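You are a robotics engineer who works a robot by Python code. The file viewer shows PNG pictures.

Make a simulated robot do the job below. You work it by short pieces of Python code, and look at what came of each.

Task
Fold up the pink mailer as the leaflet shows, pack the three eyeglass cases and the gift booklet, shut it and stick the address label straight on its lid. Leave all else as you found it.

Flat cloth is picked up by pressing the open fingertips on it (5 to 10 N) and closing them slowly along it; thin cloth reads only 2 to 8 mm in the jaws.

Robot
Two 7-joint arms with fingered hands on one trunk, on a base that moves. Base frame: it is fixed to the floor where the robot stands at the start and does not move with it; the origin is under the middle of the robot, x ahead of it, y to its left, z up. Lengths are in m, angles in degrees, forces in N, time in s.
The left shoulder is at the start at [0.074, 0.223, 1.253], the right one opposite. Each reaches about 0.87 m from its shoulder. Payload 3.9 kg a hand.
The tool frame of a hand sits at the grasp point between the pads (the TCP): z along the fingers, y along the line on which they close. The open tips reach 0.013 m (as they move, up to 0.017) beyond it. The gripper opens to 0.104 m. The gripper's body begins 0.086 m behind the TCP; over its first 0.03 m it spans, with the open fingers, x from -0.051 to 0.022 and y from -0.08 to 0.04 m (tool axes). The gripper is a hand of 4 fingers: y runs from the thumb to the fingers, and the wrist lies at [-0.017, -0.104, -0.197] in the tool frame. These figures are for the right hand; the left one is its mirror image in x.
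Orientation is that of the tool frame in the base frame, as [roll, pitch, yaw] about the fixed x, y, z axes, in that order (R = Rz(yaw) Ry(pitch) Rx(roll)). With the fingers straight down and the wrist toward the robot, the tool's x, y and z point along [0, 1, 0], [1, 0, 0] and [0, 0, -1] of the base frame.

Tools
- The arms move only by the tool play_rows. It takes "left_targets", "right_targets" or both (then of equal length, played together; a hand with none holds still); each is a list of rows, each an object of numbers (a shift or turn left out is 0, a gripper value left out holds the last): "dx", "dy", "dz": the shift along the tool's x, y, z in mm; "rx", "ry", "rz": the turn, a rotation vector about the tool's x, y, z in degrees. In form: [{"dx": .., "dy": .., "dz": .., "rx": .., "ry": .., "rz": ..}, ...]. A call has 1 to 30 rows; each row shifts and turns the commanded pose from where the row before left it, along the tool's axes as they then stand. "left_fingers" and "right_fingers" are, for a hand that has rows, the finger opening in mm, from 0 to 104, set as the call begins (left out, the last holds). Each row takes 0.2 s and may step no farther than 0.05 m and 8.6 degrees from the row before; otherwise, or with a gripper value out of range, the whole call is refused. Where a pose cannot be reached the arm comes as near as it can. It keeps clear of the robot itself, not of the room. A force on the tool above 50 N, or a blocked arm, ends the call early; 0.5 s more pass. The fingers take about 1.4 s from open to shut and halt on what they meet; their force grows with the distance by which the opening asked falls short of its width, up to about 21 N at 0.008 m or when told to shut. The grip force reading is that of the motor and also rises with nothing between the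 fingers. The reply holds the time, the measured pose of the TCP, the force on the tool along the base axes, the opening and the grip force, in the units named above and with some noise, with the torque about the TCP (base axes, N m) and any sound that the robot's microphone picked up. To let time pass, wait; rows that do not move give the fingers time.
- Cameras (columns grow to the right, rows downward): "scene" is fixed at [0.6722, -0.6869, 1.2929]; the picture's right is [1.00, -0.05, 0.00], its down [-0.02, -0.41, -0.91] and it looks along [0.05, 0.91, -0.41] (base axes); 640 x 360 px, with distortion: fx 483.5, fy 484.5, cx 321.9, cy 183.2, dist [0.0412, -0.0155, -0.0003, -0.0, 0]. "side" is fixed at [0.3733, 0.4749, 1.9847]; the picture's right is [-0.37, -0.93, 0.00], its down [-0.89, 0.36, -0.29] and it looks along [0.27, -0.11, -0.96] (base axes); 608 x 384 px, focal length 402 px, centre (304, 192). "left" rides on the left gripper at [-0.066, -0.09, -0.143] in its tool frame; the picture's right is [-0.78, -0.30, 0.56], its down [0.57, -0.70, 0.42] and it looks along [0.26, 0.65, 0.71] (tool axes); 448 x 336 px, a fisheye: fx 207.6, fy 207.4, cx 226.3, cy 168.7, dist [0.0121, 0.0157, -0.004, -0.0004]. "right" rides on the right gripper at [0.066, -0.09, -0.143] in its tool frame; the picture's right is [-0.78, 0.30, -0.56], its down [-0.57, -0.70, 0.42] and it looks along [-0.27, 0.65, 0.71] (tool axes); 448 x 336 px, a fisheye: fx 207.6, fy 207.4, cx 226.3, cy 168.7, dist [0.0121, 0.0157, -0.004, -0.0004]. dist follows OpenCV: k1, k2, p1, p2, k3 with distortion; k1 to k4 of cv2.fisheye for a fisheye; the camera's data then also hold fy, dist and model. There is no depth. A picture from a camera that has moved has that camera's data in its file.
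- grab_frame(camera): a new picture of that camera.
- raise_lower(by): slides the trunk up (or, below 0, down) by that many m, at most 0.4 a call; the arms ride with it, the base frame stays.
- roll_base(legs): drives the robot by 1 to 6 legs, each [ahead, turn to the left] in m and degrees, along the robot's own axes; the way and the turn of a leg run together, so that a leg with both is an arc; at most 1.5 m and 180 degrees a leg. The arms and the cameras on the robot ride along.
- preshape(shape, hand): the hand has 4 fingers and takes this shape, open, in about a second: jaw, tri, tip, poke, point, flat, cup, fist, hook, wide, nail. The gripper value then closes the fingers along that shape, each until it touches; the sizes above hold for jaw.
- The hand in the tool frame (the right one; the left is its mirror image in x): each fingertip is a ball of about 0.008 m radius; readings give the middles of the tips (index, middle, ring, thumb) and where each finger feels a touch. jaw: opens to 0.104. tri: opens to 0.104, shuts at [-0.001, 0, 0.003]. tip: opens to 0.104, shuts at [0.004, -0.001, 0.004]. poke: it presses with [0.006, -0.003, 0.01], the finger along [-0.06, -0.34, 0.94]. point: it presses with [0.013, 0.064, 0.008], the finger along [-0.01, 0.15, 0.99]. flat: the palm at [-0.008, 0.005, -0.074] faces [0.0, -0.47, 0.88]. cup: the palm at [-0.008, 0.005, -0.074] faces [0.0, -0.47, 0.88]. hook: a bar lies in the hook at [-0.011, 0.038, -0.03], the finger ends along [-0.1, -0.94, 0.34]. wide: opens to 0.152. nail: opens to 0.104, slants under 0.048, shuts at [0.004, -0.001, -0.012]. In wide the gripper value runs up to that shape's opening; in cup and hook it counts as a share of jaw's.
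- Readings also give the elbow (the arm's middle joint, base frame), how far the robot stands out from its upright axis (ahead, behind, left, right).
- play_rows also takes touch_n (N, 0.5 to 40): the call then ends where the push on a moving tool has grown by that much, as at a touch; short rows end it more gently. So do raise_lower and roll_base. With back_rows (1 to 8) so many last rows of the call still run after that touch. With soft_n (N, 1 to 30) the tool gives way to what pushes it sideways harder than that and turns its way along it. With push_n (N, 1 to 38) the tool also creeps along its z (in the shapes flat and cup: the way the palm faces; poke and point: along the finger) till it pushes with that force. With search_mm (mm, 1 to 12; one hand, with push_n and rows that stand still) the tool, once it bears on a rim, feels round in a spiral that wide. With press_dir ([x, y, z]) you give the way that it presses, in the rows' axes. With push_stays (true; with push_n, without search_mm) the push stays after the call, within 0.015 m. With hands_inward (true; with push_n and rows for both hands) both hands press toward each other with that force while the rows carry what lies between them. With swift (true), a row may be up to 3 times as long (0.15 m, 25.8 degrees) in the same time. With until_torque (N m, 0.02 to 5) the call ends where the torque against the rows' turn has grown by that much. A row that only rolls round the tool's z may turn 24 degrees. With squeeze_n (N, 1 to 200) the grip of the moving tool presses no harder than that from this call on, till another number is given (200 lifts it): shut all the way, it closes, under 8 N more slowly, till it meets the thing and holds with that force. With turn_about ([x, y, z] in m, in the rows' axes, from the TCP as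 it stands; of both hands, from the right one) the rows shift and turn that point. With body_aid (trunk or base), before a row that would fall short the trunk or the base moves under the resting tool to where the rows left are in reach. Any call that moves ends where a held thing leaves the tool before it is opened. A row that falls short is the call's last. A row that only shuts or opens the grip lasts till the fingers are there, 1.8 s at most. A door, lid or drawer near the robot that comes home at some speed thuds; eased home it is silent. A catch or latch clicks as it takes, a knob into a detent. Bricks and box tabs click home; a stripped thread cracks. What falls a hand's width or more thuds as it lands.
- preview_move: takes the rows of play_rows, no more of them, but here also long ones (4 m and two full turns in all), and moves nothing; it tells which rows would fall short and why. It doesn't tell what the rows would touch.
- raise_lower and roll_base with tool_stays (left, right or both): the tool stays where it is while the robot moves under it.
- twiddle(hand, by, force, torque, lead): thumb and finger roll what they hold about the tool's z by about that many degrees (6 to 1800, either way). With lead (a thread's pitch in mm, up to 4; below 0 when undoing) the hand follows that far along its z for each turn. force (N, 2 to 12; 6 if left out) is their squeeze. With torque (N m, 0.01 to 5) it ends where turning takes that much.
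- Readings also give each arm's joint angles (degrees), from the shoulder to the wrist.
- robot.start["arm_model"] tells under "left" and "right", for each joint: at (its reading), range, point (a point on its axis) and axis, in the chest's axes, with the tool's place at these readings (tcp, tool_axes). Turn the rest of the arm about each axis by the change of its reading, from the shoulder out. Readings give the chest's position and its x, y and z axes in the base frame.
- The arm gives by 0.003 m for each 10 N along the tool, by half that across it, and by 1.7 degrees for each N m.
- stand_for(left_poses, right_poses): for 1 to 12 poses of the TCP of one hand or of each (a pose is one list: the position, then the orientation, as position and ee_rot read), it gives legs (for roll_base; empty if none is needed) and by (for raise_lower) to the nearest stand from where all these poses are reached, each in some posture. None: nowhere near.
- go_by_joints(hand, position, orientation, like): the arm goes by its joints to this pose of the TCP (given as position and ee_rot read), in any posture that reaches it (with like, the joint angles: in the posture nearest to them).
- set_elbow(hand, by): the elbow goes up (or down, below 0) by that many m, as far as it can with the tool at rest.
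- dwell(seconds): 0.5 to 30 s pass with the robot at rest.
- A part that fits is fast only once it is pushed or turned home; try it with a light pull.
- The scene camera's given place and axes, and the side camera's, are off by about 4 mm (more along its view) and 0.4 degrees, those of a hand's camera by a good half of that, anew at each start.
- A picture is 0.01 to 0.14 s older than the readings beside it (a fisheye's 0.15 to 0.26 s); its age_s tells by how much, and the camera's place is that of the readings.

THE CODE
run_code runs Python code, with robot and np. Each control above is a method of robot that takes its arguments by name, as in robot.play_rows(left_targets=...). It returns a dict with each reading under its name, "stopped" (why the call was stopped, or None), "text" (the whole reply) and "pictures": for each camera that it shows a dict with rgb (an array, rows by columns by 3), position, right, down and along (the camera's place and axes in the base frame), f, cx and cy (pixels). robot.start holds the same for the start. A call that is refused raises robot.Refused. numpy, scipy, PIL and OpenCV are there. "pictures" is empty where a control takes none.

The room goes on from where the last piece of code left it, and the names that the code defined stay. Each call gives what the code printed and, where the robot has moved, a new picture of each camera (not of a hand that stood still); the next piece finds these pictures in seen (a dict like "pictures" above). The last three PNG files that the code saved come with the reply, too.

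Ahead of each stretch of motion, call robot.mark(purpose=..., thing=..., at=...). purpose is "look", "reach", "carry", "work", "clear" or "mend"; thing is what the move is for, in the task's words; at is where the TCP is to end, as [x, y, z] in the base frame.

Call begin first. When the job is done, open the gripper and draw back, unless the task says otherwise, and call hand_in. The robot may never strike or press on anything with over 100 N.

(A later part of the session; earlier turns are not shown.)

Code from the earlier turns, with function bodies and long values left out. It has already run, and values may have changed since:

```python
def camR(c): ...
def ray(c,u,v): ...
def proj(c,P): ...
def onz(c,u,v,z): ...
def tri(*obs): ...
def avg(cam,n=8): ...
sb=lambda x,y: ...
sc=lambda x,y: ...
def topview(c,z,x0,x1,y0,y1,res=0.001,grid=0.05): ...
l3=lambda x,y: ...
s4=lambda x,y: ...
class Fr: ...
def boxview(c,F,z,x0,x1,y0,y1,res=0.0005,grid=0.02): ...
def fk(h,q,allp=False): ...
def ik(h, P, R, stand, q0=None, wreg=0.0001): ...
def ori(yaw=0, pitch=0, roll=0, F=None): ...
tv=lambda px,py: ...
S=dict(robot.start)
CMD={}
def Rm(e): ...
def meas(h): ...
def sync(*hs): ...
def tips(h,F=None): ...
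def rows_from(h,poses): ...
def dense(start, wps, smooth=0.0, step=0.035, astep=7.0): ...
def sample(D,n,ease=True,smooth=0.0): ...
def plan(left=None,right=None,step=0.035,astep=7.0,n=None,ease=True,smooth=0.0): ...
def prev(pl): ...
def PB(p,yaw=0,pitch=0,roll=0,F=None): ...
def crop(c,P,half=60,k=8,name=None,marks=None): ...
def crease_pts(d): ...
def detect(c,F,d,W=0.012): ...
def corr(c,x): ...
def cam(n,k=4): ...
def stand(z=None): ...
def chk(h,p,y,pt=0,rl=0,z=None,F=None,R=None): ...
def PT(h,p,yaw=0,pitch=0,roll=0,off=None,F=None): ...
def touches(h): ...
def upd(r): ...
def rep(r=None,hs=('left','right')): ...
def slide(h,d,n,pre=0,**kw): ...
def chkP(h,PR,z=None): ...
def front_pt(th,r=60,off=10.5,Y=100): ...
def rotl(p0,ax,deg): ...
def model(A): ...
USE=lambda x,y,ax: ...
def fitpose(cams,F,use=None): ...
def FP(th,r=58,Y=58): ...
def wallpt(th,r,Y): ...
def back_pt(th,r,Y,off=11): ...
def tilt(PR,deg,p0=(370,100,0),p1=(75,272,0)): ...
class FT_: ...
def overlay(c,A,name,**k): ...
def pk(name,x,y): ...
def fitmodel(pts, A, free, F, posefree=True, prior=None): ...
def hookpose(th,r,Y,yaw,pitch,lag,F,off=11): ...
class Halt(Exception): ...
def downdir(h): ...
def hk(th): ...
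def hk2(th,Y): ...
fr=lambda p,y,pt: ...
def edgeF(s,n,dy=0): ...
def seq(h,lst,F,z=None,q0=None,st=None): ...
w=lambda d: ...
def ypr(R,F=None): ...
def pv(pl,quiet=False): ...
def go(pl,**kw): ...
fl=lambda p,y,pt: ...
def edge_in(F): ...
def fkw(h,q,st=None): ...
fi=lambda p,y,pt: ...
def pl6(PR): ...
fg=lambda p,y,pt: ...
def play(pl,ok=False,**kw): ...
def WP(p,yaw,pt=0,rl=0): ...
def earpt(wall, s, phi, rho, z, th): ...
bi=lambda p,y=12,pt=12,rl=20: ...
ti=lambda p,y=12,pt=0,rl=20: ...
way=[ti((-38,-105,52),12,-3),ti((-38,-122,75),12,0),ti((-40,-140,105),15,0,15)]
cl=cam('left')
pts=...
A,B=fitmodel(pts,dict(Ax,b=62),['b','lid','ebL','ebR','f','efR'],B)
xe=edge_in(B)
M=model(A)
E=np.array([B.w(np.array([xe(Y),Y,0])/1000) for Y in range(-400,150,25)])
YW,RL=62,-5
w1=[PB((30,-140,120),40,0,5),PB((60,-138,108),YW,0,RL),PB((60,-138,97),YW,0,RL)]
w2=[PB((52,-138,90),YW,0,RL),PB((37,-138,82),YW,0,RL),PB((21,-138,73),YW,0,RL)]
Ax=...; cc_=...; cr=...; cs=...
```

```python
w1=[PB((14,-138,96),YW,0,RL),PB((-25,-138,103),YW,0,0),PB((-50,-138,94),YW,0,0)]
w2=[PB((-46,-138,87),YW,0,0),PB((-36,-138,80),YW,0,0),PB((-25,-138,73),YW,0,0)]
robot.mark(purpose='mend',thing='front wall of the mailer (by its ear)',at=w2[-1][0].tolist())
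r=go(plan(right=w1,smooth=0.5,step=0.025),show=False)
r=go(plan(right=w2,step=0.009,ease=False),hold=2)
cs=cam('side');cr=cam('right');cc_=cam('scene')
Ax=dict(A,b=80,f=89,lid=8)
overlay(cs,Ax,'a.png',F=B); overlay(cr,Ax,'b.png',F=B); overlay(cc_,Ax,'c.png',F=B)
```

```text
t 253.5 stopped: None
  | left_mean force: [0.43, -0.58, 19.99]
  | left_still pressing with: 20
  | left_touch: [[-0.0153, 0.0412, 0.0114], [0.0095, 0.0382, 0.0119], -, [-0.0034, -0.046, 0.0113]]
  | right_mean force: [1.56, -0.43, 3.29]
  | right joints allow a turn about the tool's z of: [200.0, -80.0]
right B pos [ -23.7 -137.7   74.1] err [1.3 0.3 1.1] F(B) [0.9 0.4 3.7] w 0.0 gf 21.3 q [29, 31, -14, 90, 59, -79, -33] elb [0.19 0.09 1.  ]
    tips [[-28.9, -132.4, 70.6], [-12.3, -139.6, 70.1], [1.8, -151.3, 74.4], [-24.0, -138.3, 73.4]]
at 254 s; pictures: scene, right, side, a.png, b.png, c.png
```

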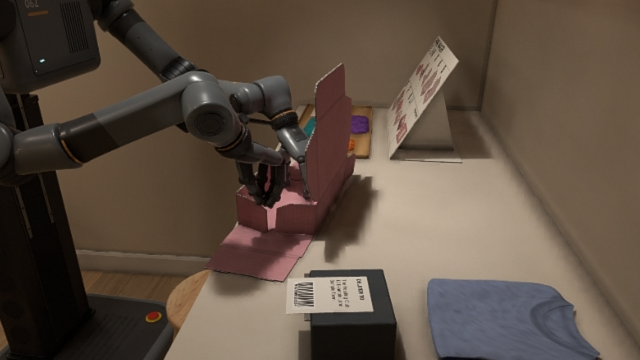

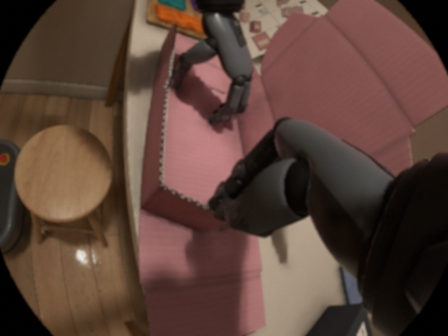

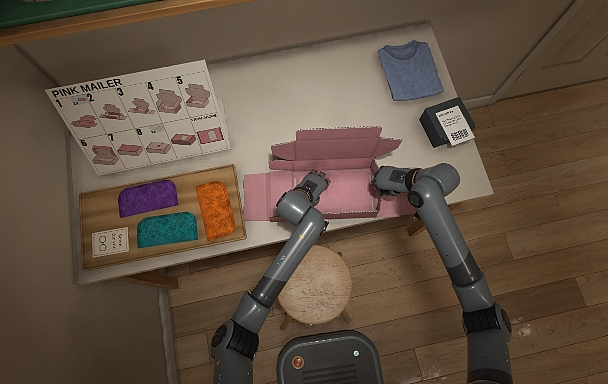

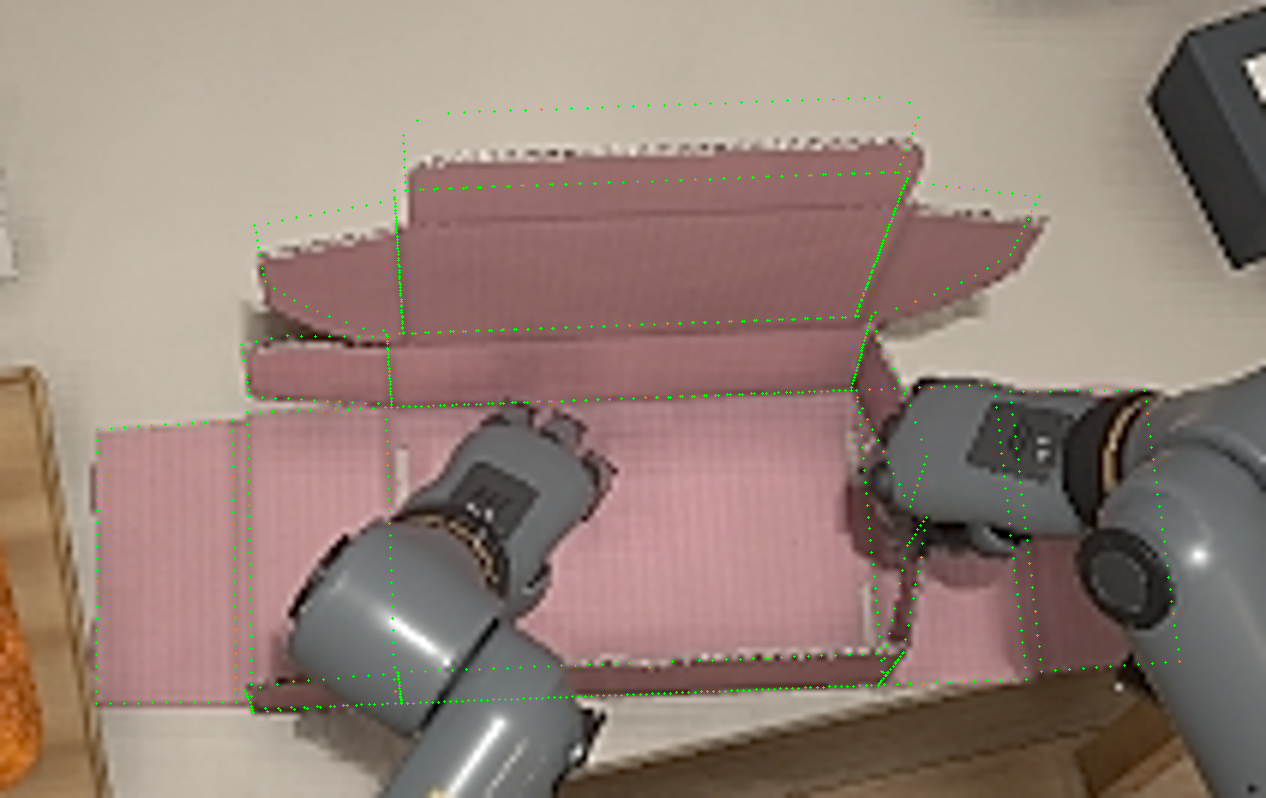

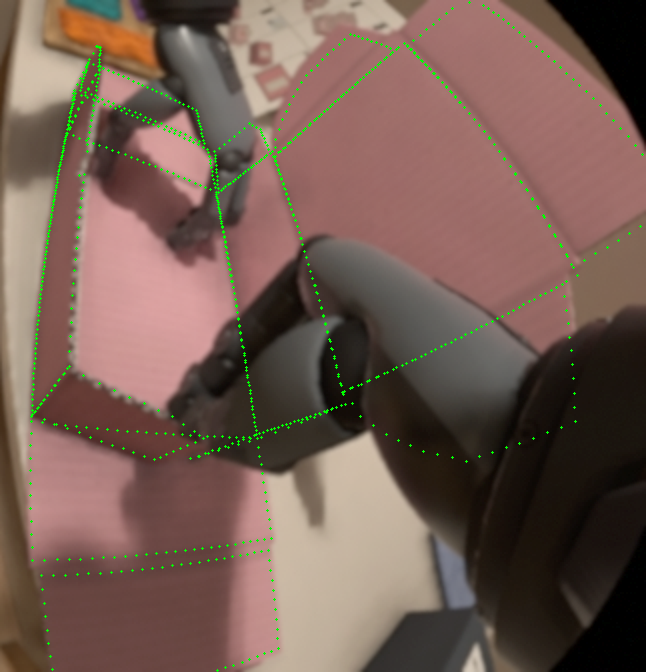

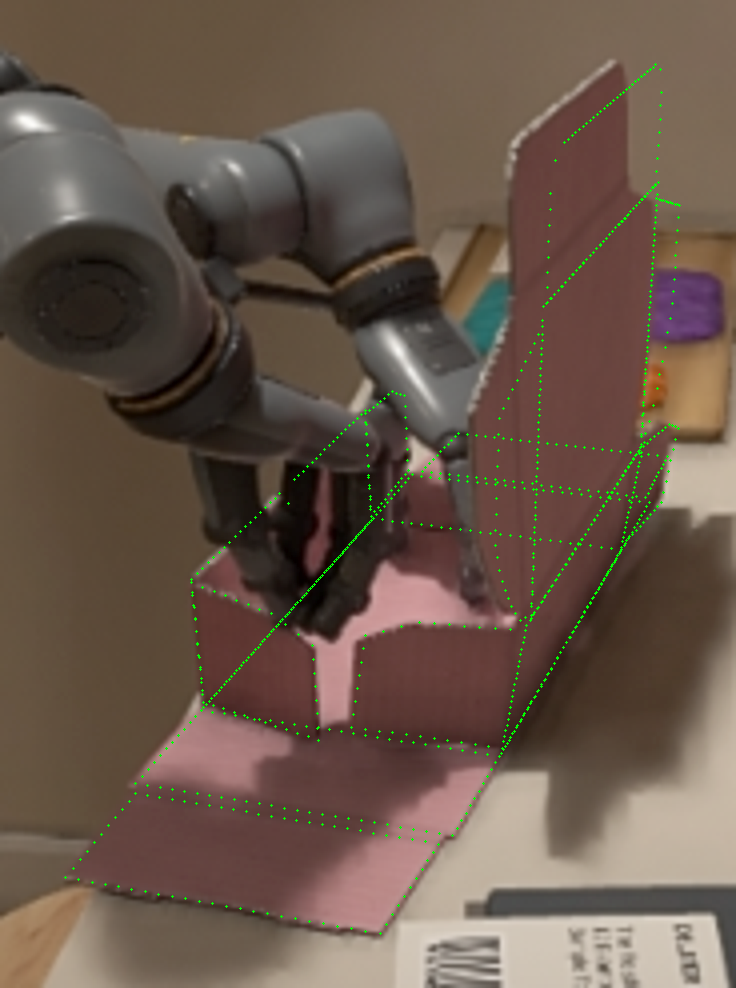

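```python
A=dict(A,b=83,f=83,lid=10)
RG={'right':np.array([-.035,.060,0.]),'left':np.array([.035,.060,0.])}; MD={'right':np.array([-.011,.060,.004]),'left':np.array([.011,.060,.004])}
rg=lambda p,y,pt,rl=0: PT('right',p,y,pt,rl,RG['right'])
def sidept(al,s,X,off=10,sg=-1):
    a=np.radians(al); return (X,sg*(123+s*np.cos(a)+off*np.sin(a)),1.5+s*np.sin(a)-off*np.cos(a))
w1=[PB((-35,-145,112),YW,0,0),rg((-112,-250,65),36,28),rg((-108,-268,-12),30,42),rg((-76,-258,-24),30,42)]
w2=[rg((-73,-257,-10),30,42),rg((-72,-256,8),30,42),rg(sidept(15,130,-64),32,42),rg(sidept(28,128,-58),36,40)]
if pv(plan(right=w1+w2,step=0.03)):
    robot.mark(purpose='reach',thing='right side panel of the mailer',at=w1[-1][0].tolist())
    r=go(plan(right=w1,smooth=0.6,step=0.03),rf=104); print(np.array(S['right_fingertips']))
    cs=cam('side');cr=cam('right');cc_=cam('scene')
    overlay(cs,A,'a.png',F=B); overlay(cr,A,'b.png',F=B); overlay(cc_,A,'c.png',F=B)
```

```text
16 rows; every row is in reach
t 257.0 stopped: None
  | left_still pressing with: 20
  | left_touch: [[-0.0146, 0.0413, 0.0113], [0.0102, 0.0386, 0.0126], -, [-0.0026, -0.0466, 0.0125]]
  | right joints allow a turn about the tool's z of: [40.0, -350.0]
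right B pos [-129.6 -251.   -65.2] err [ 2.5 -1.  -1.1] F(B) [-0.3  0.3  0.1] w 0.1047 gf 0.1 q [-16, 13, 14, 99, 94, -41, -82] elb [-0.02  0.2   0.92]
    tips [[-97.1, -218.2, -27.6], [-82.8, -235.9, -27.6], [-73.2, -258.9, -25.6], [-167.7, -273.2, -107.2]]
[[ 0.0121  0.0583  0.0021]
 [-0.0104  0.0609  0.0044]
 [-0.0351  0.0598  0.0006]
 [-0.0001 -0.0609  0.0015]]
at 257 s; pictures: scene, right, side, a.png, b.png, c.png
```

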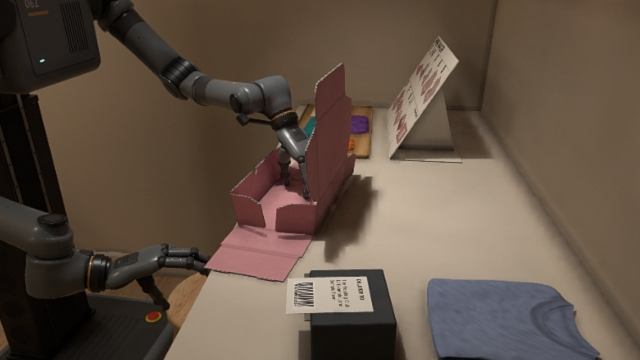

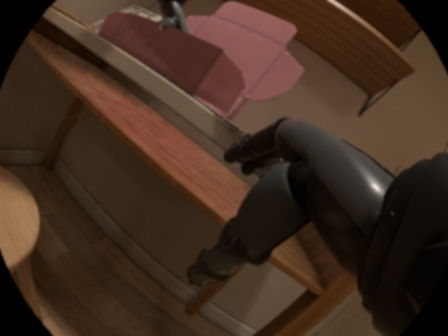

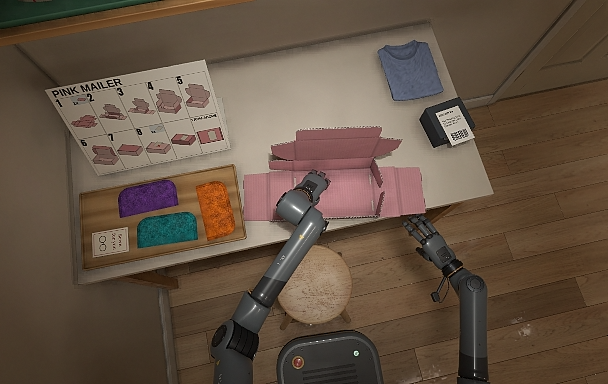

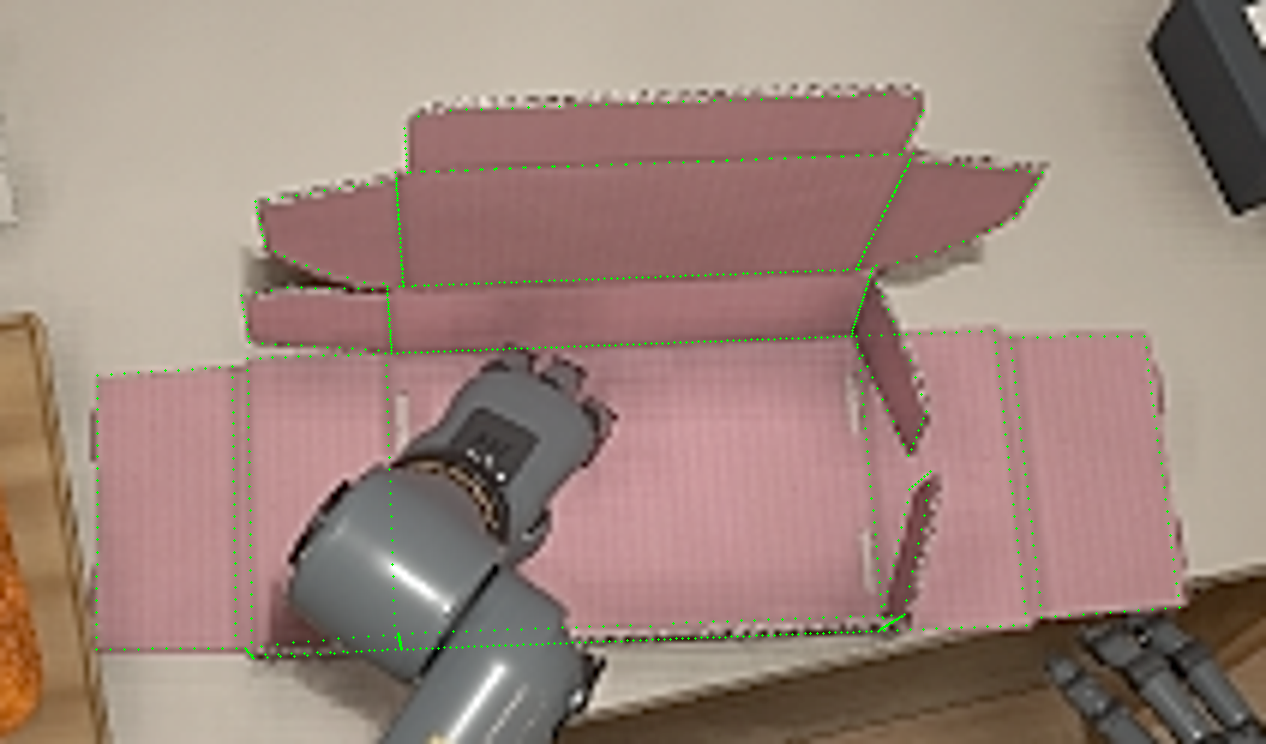

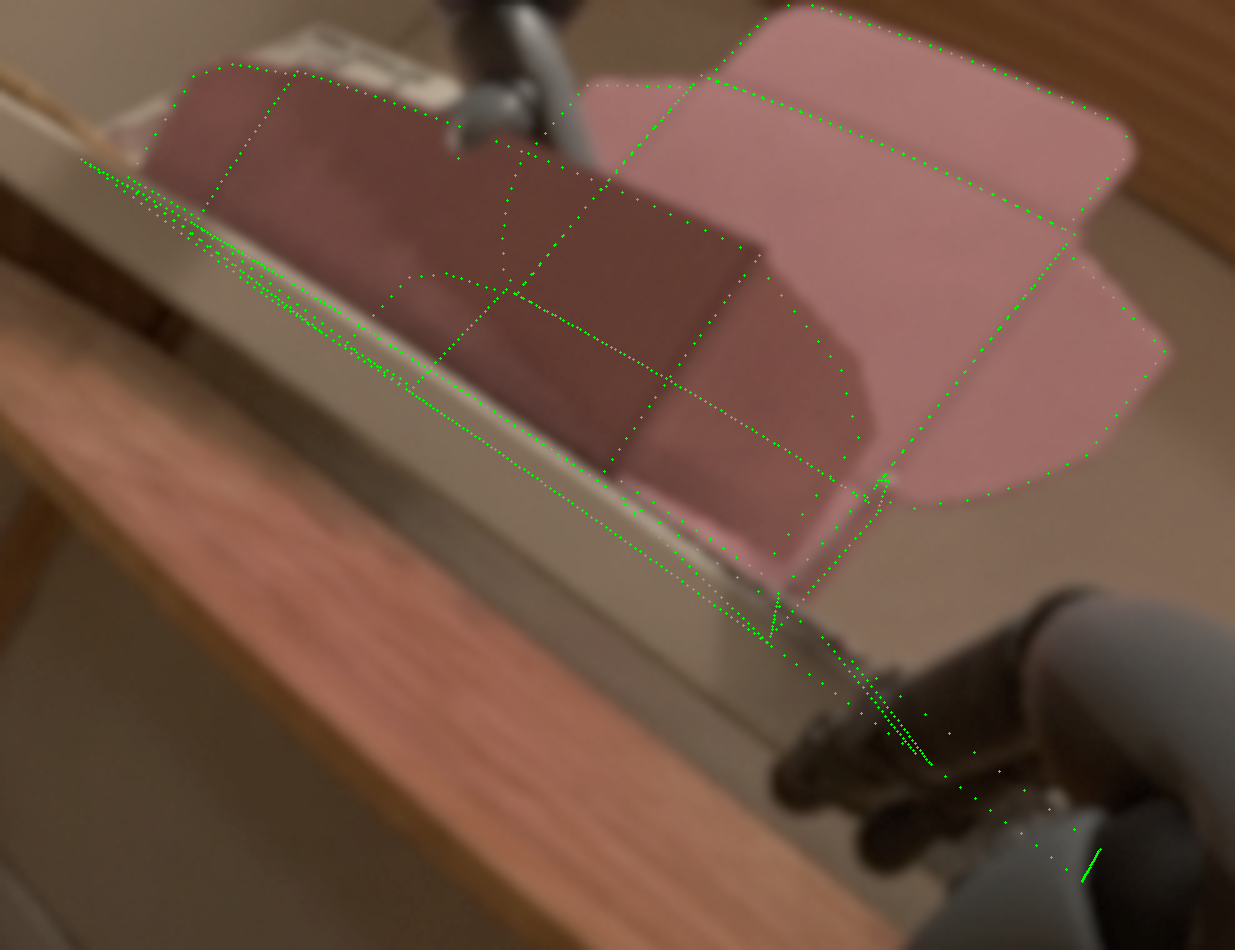

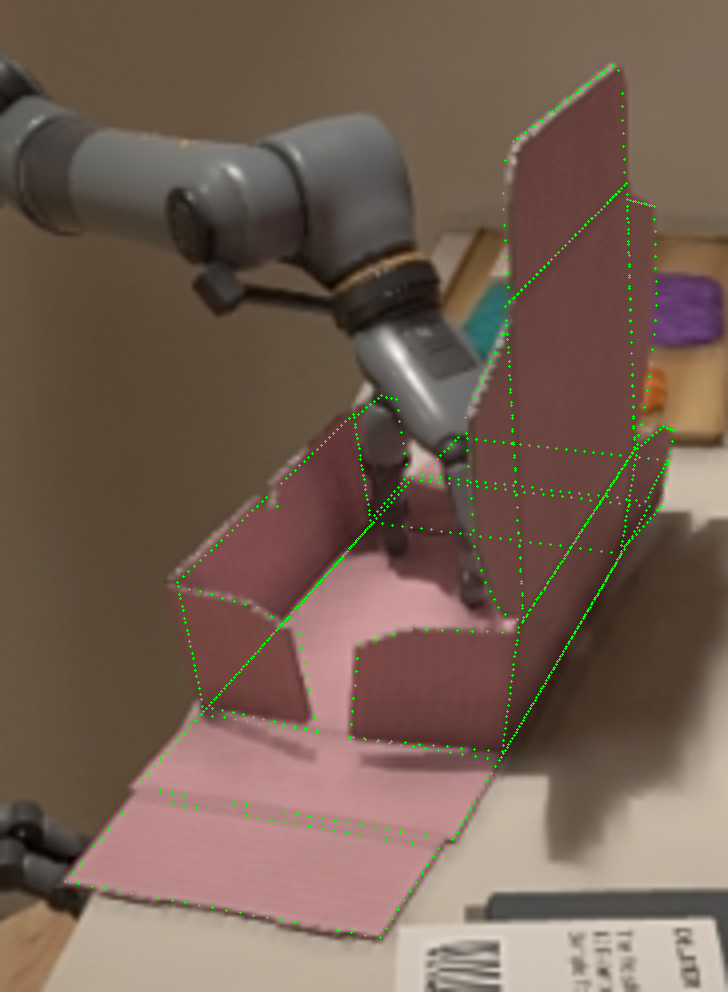

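```python
w2=[rg((-75,-256,-10),30,42),rg((-74,-255,8),30,42),rg(sidept(15,128,-64),32,42),rg(sidept(28,126,-58),36,40)]
robot.mark(purpose='work',thing='right side wall of the mailer',at=w2[-1][0].tolist())
r=go(plan(right=w2,step=0.012,ease=False),hold=2)
cs=cam('side');cr=cam('right');cc_=cam('scene')
Ax=dict(A,sR=28,f=81)
overlay(cs,Ax,'a.png',F=B); overlay(cr,Ax,'b.png',F=B); overlay(cc_,Ax,'c.png',F=B)
```

```text
t 258.9 stopped: None
  | left_mean force: [2.94, -0.56, 20.22]
  | left_still pressing with: 20
  | left_touch: [[-0.0153, 0.0414, 0.012], [0.0097, 0.0388, 0.0118], -, [-0.0028, -0.0445, 0.012]]
  | right_mean force: [-2.97, 0.95, -1.4]
  | right_touch: [-, -, [-0.0385, 0.0673, -0.0133], -]
  | right joints allow a turn about the tool's z of: [40.0, -360.0]
right B pos [-114.3 -235.8   11.1] err [ 1.5  1.8 -2.2] F(B) [-3.1 -0.  -1.9] w 0.1047 gf 0.0 q [-16, 20, 11, 110, 84, -42, -63] elb [-0.02  0.17  0.93]
    tips [[-84.2, -199.4, 47.4], [-68.2, -215.7, 47.3], [-57.3, -238.0, 48.8], [-151.1, -262.3, -29.6]]
    touch(B) right [None, None, [-57.2, -242.4, 64.9], None]
at 259 s; pictures: scene, right, side, a.png, b.png, c.png
```

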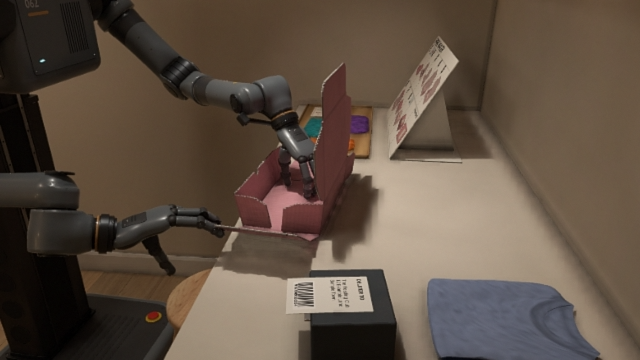

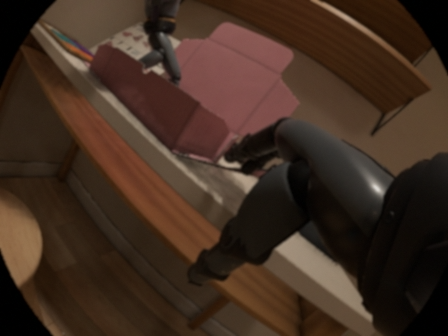

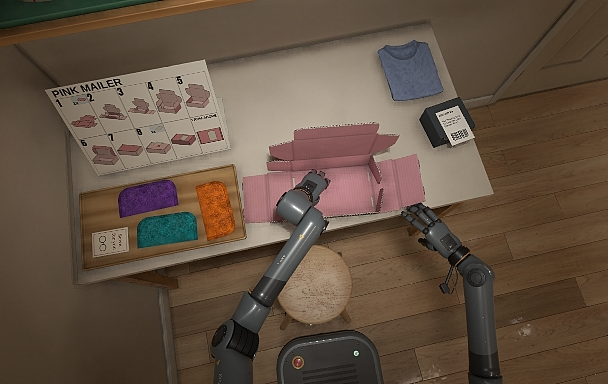

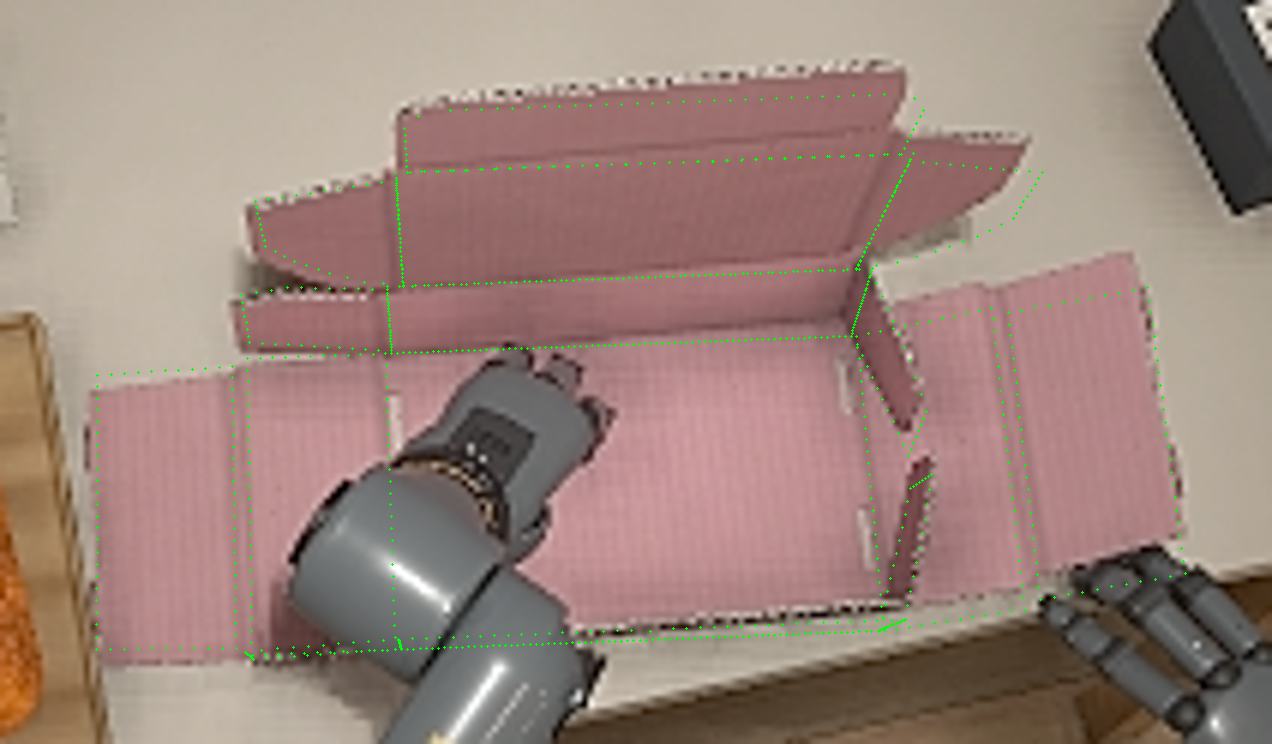

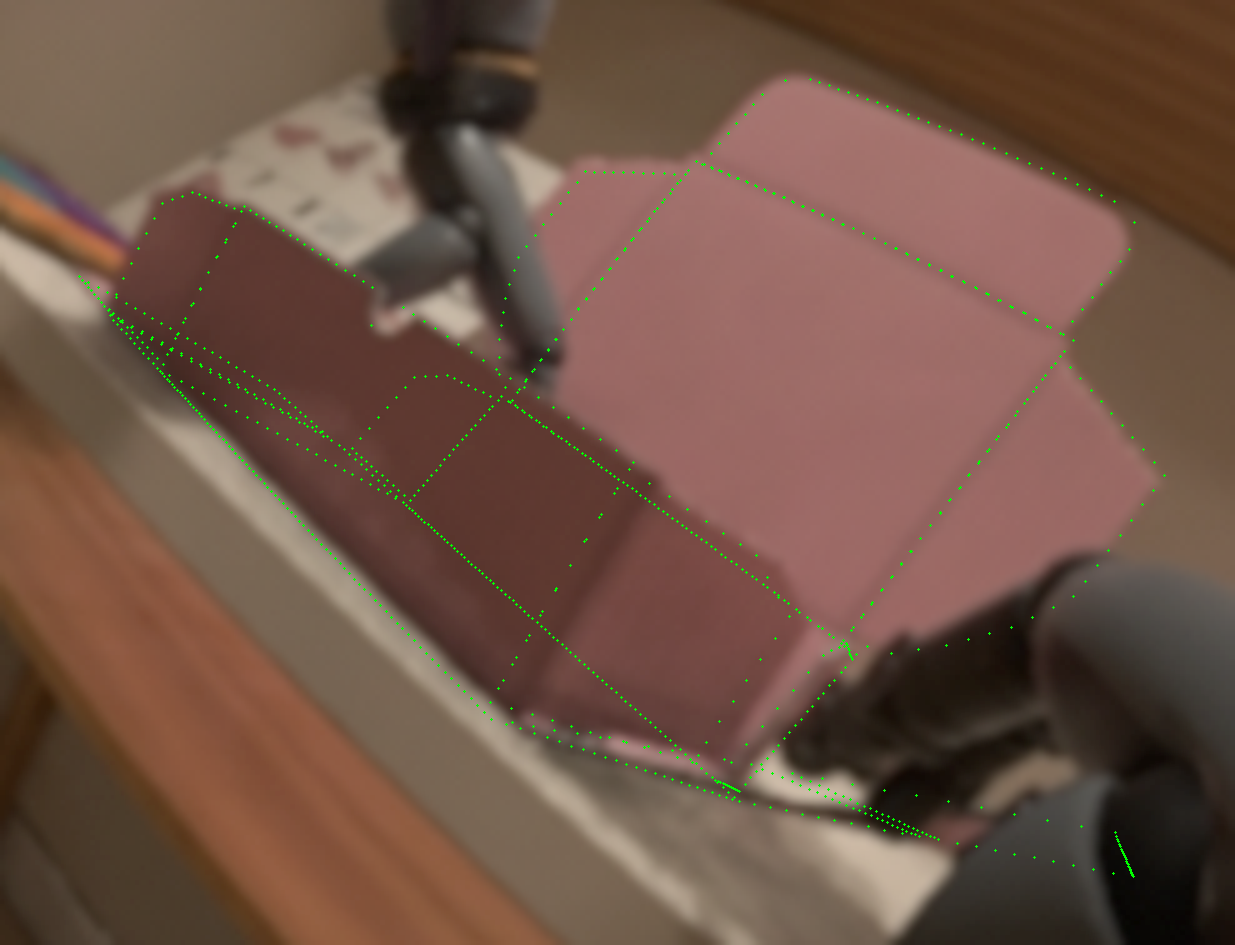

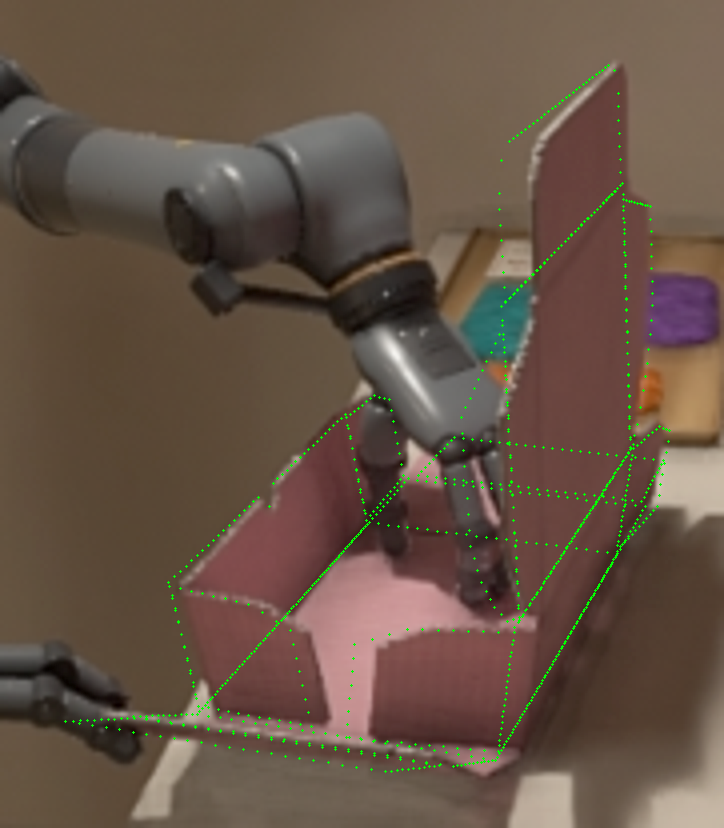

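```python
pts=[('iL',2,pk('a.png',90,392)),('iL',3,pk('a.png',97,665)),('iR',2,pk('a.png',1132,253)),('iR',3,pk('a.png',1182,536)),
     ('dR',5,pk('a.png',1031,140)),('dL',5,pk('a.png',247,207)),('lid',2,pk('a.png',390,175)),('b',2,pk('a.png',378,290)),
     ('ebL',1,pk('a.png',240,350)),('ebL',2,pk('a.png',233,300)),('floor',1,pk('a.png',843,320)),('f',6,pk('a.png',902,604)),('efR',2,pk('a.png',930,458)),('ebR',1,pk('a.png',903,432)),('sR',2,pk('a.png',985,285)),
     ('dR',5,pk('b.png',1160,483)),('f',6,pk('b.png',658,480)),('floor',0,pk('b.png',520,718)),('f',6,pk('c.png',183,591)),('efR',1,pk('c.png',327,718)),('ebR',1,pk('c.png',371,735)),('b',3,pk('c.png',538,620))]
A,B=fitmodel(pts,dict(Ax,pR=1,iR=1),['b','lid','ebL','ebR','f','efR','sR','pR'],B)
xe=edge_in(B); print([ (Y,round(xe(Y))) for Y in (-273,-195,-123,0,123,273)])
print((tips('right',B)*1000).round(),(tips('left',B)*1000).round(),ypr(CMD['right'][1]),model(A)['iR'].round())
```

```text
pose [  0.6736   0.2643 -16.8622] {'f': 78.7, 'b': 82.6, 'lid': 10.2, 'ebL': -7.0, 'ebR': 74.0, 'efL': -1.6, 'efR': 73.7, 'sR': 26.4, 'pR': 6.8, 'iR': 1.0} res [0.  0.3 0.8 0.1 0.2 0.3 0.2 0.4 0.5 0.9 0.4 0.  0.9 0.5 0.2 0.3 0.1 0.2
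 0.3 0.2 0.5 0.3 1.3 0.1 0.1 0.2 0.2 0.6 0.7 0.2 1.1 0.  0.6 0.4 0.1 2.9
 0.8 0.8 1.1 1.5 0.5 0.5 0.3 1.5]
[(-273, -75), (-195, -86), (-123, -96), (0, -114), (123, -131), (273, -152)]
[[ -98. -196.   47.]
 [ -83. -213.   47.]
 [ -73. -236.   49.]
 [-167. -256.  -30.]] [[ 16.  22.  10.]
 [ 29.  40.  12.]
 [ 41.  58.  15.]
 [-44.  74.  13.]] (np.float64(33.4), np.float64(40.0), np.float64(0.0)) [[ -75. -194.   38.]
 [  75. -194.   38.]
 [  73. -252.   77.]
 [ -73. -252.   77.]]
at 259 s; pictures: none, as the robot has not moved
```

```python
IX={'right':np.array([.012,.0585,.002]),'left':np.array([-.012,.0585,.002])}
ix=lambda p,y,pt,rl=0: PT('right',p,y,pt,rl,IX['right'])
w1=[rg((-73,-229,66),34,40),rg((-73,-219,82),35,40)]
w2=[rg((-72,-238,50),38,40),rg((-62,-264,28),48,40),ix((-60,-258,26),62,38)]
w3=[ix(sidept(35,130,-57),63,36),ix(sidept(50,130,-48),65,32),ix(sidept(65,130,-30),69,26),ix(sidept(80,130,-18),73,19),ix(sidept(89,130,-14),75,15)]
if pv(plan(right=w1+w2+w3,step=0.03)):
    robot.mark(purpose='work',thing='right side wall of the mailer',at=w2[-1][0].tolist())
    r=go(plan(right=w1,step=0.012,ease=False),hold=1)
    r=go(plan(right=w2,step=0.02,smooth=0.4),hold=1)
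    cs=cam('side');cr=cam('right');cc_=cam('scene')
    Ax=dict(A,sR=24,pR=2)
    overlay(cs,Ax,'a.png',F=B); overlay(cr,Ax,'b.png',F=B); overlay(cc_,Ax,'c.png',F=B)
```

```text
14 rows; every row is in reach
t 260.0 stopped: None
  | left_still pressing with: 20
  | left_touch: [[-0.0145, 0.0423, 0.0118], [0.0095, 0.039, 0.0122], -, [-0.003, -0.0449, 0.0107]]
  | right_touch: [-, -, [-0.0307, 0.0689, -0.0013], -]
  | right joints allow a turn about the tool's z of: [40.0, -360.0]
right B pos [-129.  -218.    41.5] err [ 1.7 -1.3 -1.9] F(B) [ 0.3 -1.4 -1.4] w 0.1047 gf 0.0 q [-16, 21, 10, 115, 80, -43, -57] elb [-0.02  0.16  0.93]
    tips [[-98.3, -181.9, 77.6], [-82.6, -198.3, 77.5], [-70.6, -219.2, 80.9], [-166.2, -244.1, 1.0]]
    touch(B) right [None, None, [-69.0, -213.6, 87.0], None]
t 262.6 stopped: None
  | left_still pressing with: 20
  | left_touch: [[-0.0149, 0.0422, 0.0123], [0.0099, 0.0388, 0.0122], -, [-0.0034, -0.0447, 0.0117]]
  | right joints allow a turn about the tool's z of: [250.0, -20.0]
right B pos [ -71.1 -306.4   -8.9] err [ 0.6 -1.  -0.5] F(B) [ 0.4 -1.  -0.3] w 0.1047 gf 0.1 q [20, 36, 14, 54, 104, -82, -92] elb [0.14 0.07 0.99]
    tips [[-59.7, -259.0, 25.4], [-38.2, -266.5, 25.2], [-17.6, -280.9, 26.9], [-92.9, -348.0, -47.7]]
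at 263 s; pictures: scene, right, side, a.png, b.png, c.png
```

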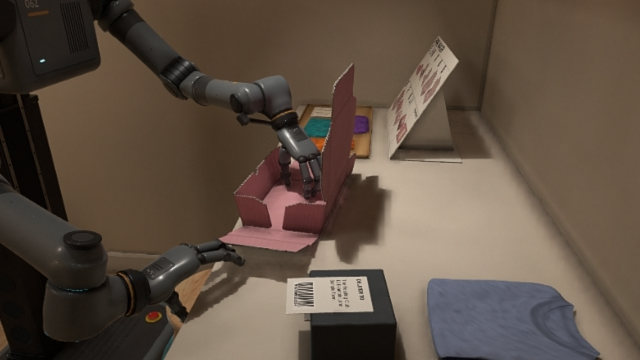

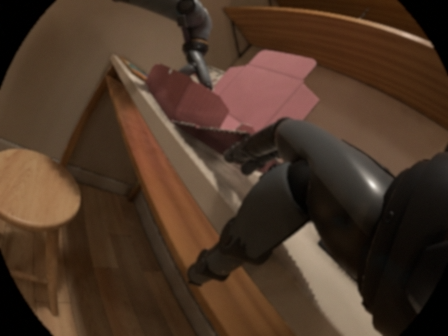

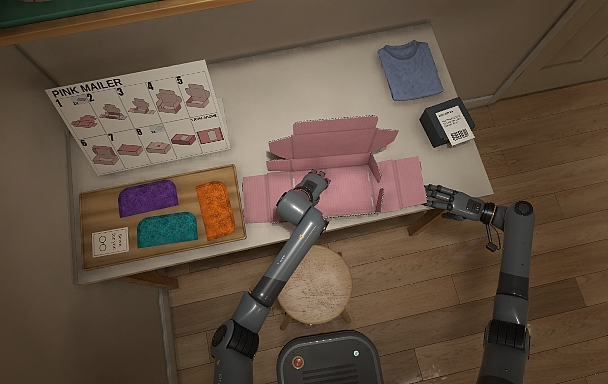

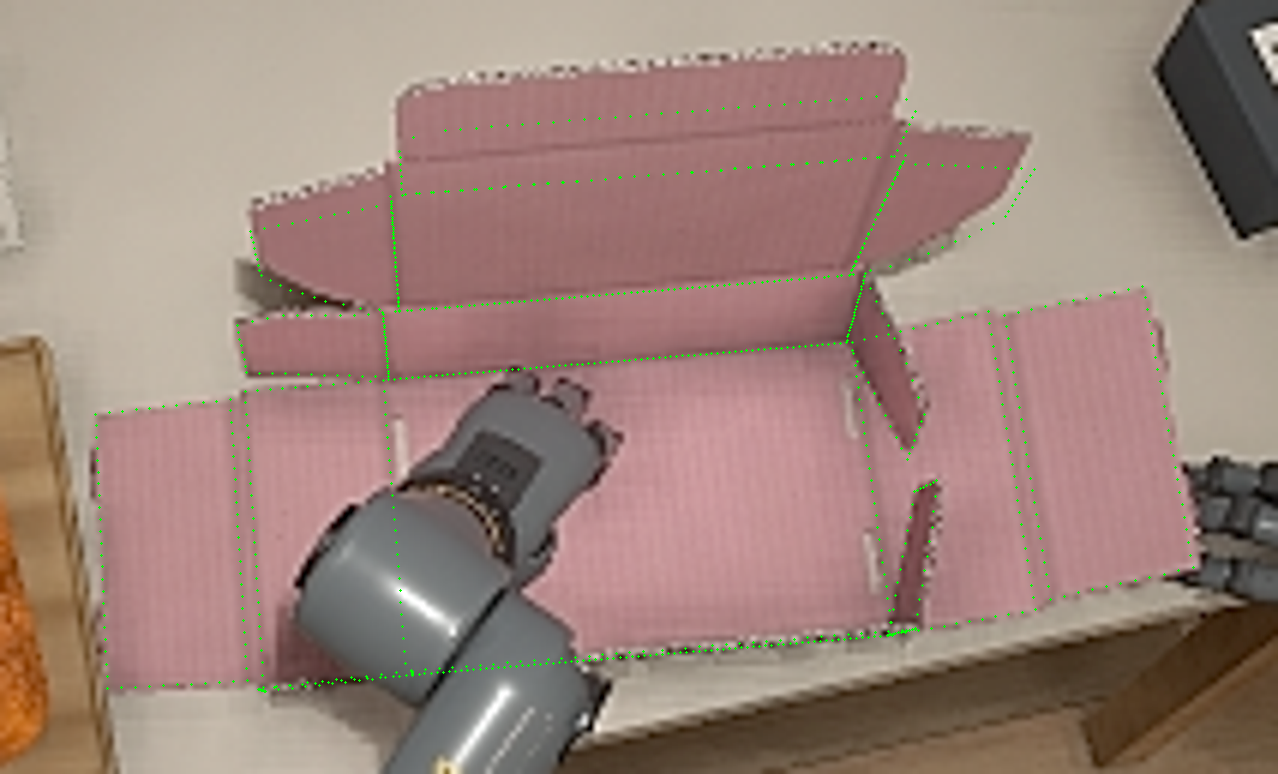

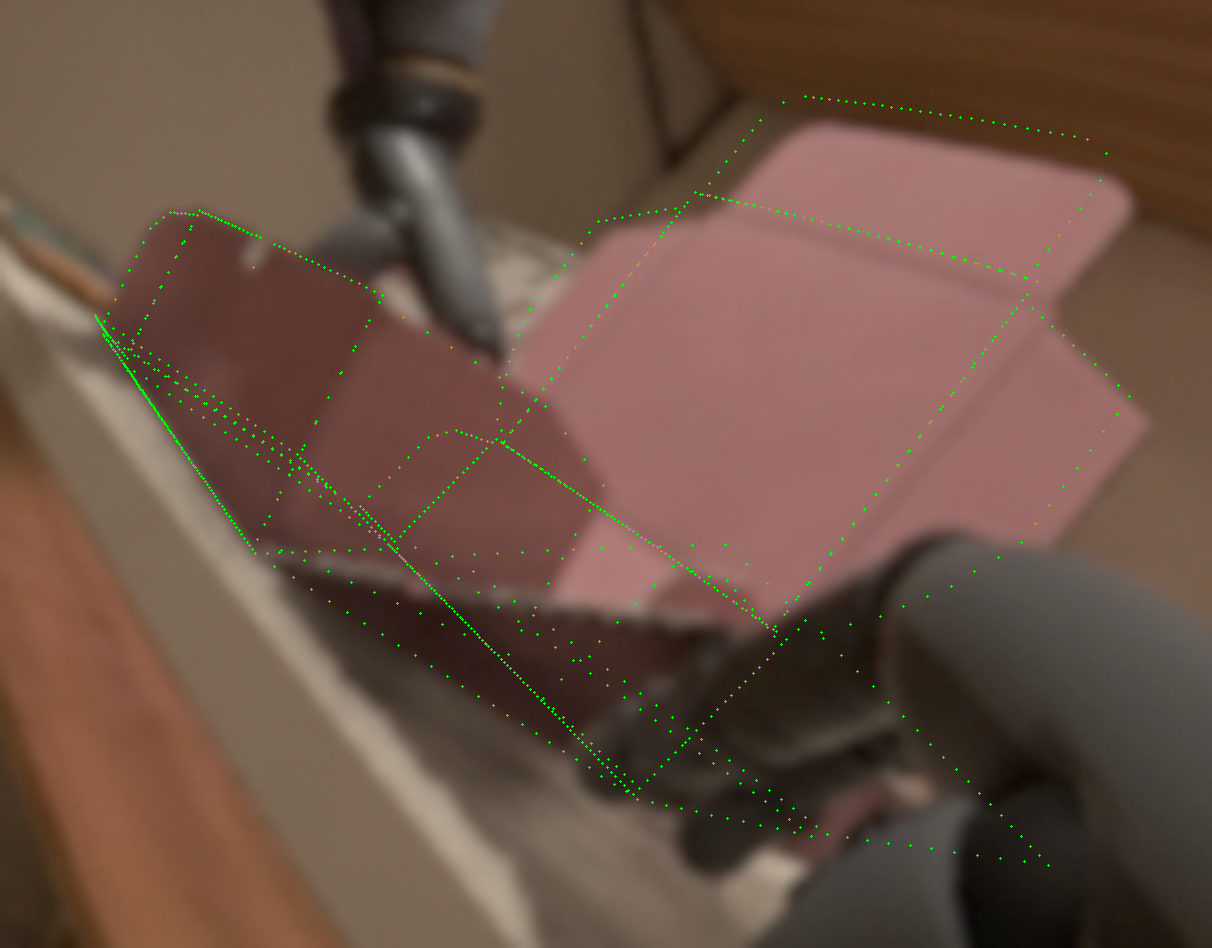

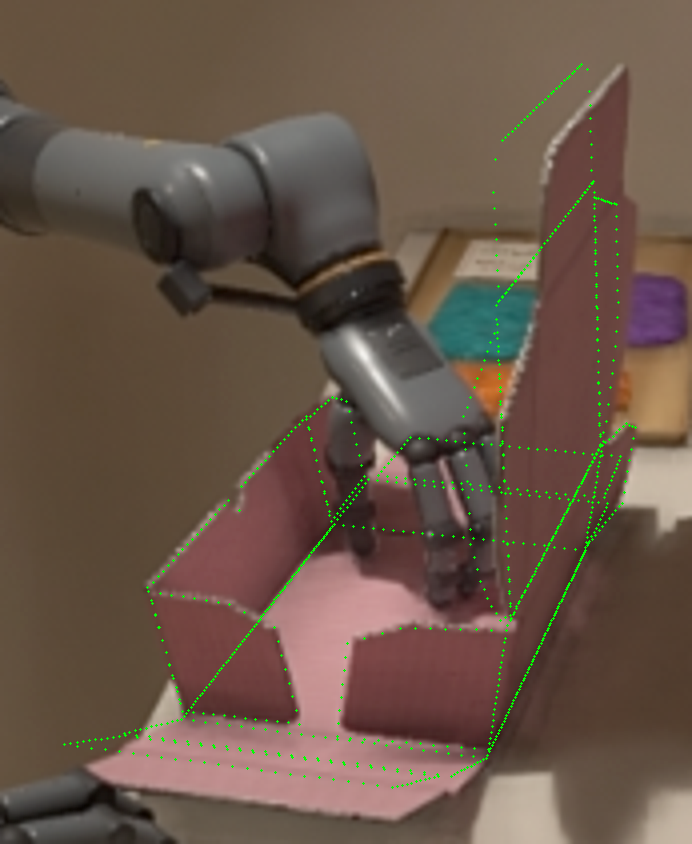

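```python
w3=[ix(sidept(22,132,-57),62,38),ix(sidept(35,130,-56),63,36),ix(sidept(50,130,-48),65,32),ix(sidept(65,130,-32),69,26),ix(sidept(80,130,-20),73,19),ix(sidept(91,130,-16),75,15)]
robot.mark(purpose='work',thing='right side wall of the mailer',at=w3[-1][0].tolist())
r=go(plan(right=w3,step=0.016,ease=False),hold=2)
cs=cam('side');cr=cam('right');cc_=cam('scene');cl=cam('left')
Ax=dict(A,sR=88,pR=3,iR=3,efR=90,ebR=90,b=79,lid=8)
overlay(cs,Ax,'a.png',F=B); overlay(cl,Ax,'b.png',F=B); overlay(cc_,Ax,'c.png',F=B)
```

```text
t 265.9 stopped: None
  | left_mean force: [1.71, -0.34, 19.91]
  | left_still pressing with: 20
  | left_touch: [[-0.0148, 0.0419, 0.0123], [0.0101, 0.0389, 0.0113], -, [-0.0026, -0.0449, 0.0118]]
  | right_mean force: [-0.43, -1.03, 0.1]
  | right_touch: [[0.0182, 0.069, 0.0063], -, -, -]
  | right joints allow a turn about the tool's z of: [160.0, -50.0]
right B pos [ -19.4 -190.2  115. ] err [-0.3 -1.3 -3.4] F(B) [-0.2 -1.1 -0.5] w 0.1054 gf 0.0 q [35, 40, -7, 76, 88, -82, -60] elb [0.2  0.05 1.04]
    tips [[-15.9, -128.6, 129.4], [6.3, -135.1, 126.7], [29.7, -143.8, 129.5], [-34.6, -246.6, 97.7]]
    touch(B) right [[-19.1, -119.6, 126.8], None, None, None]
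at 266 s; pictures: scene, right, side, a.png, b.png, c.png
```

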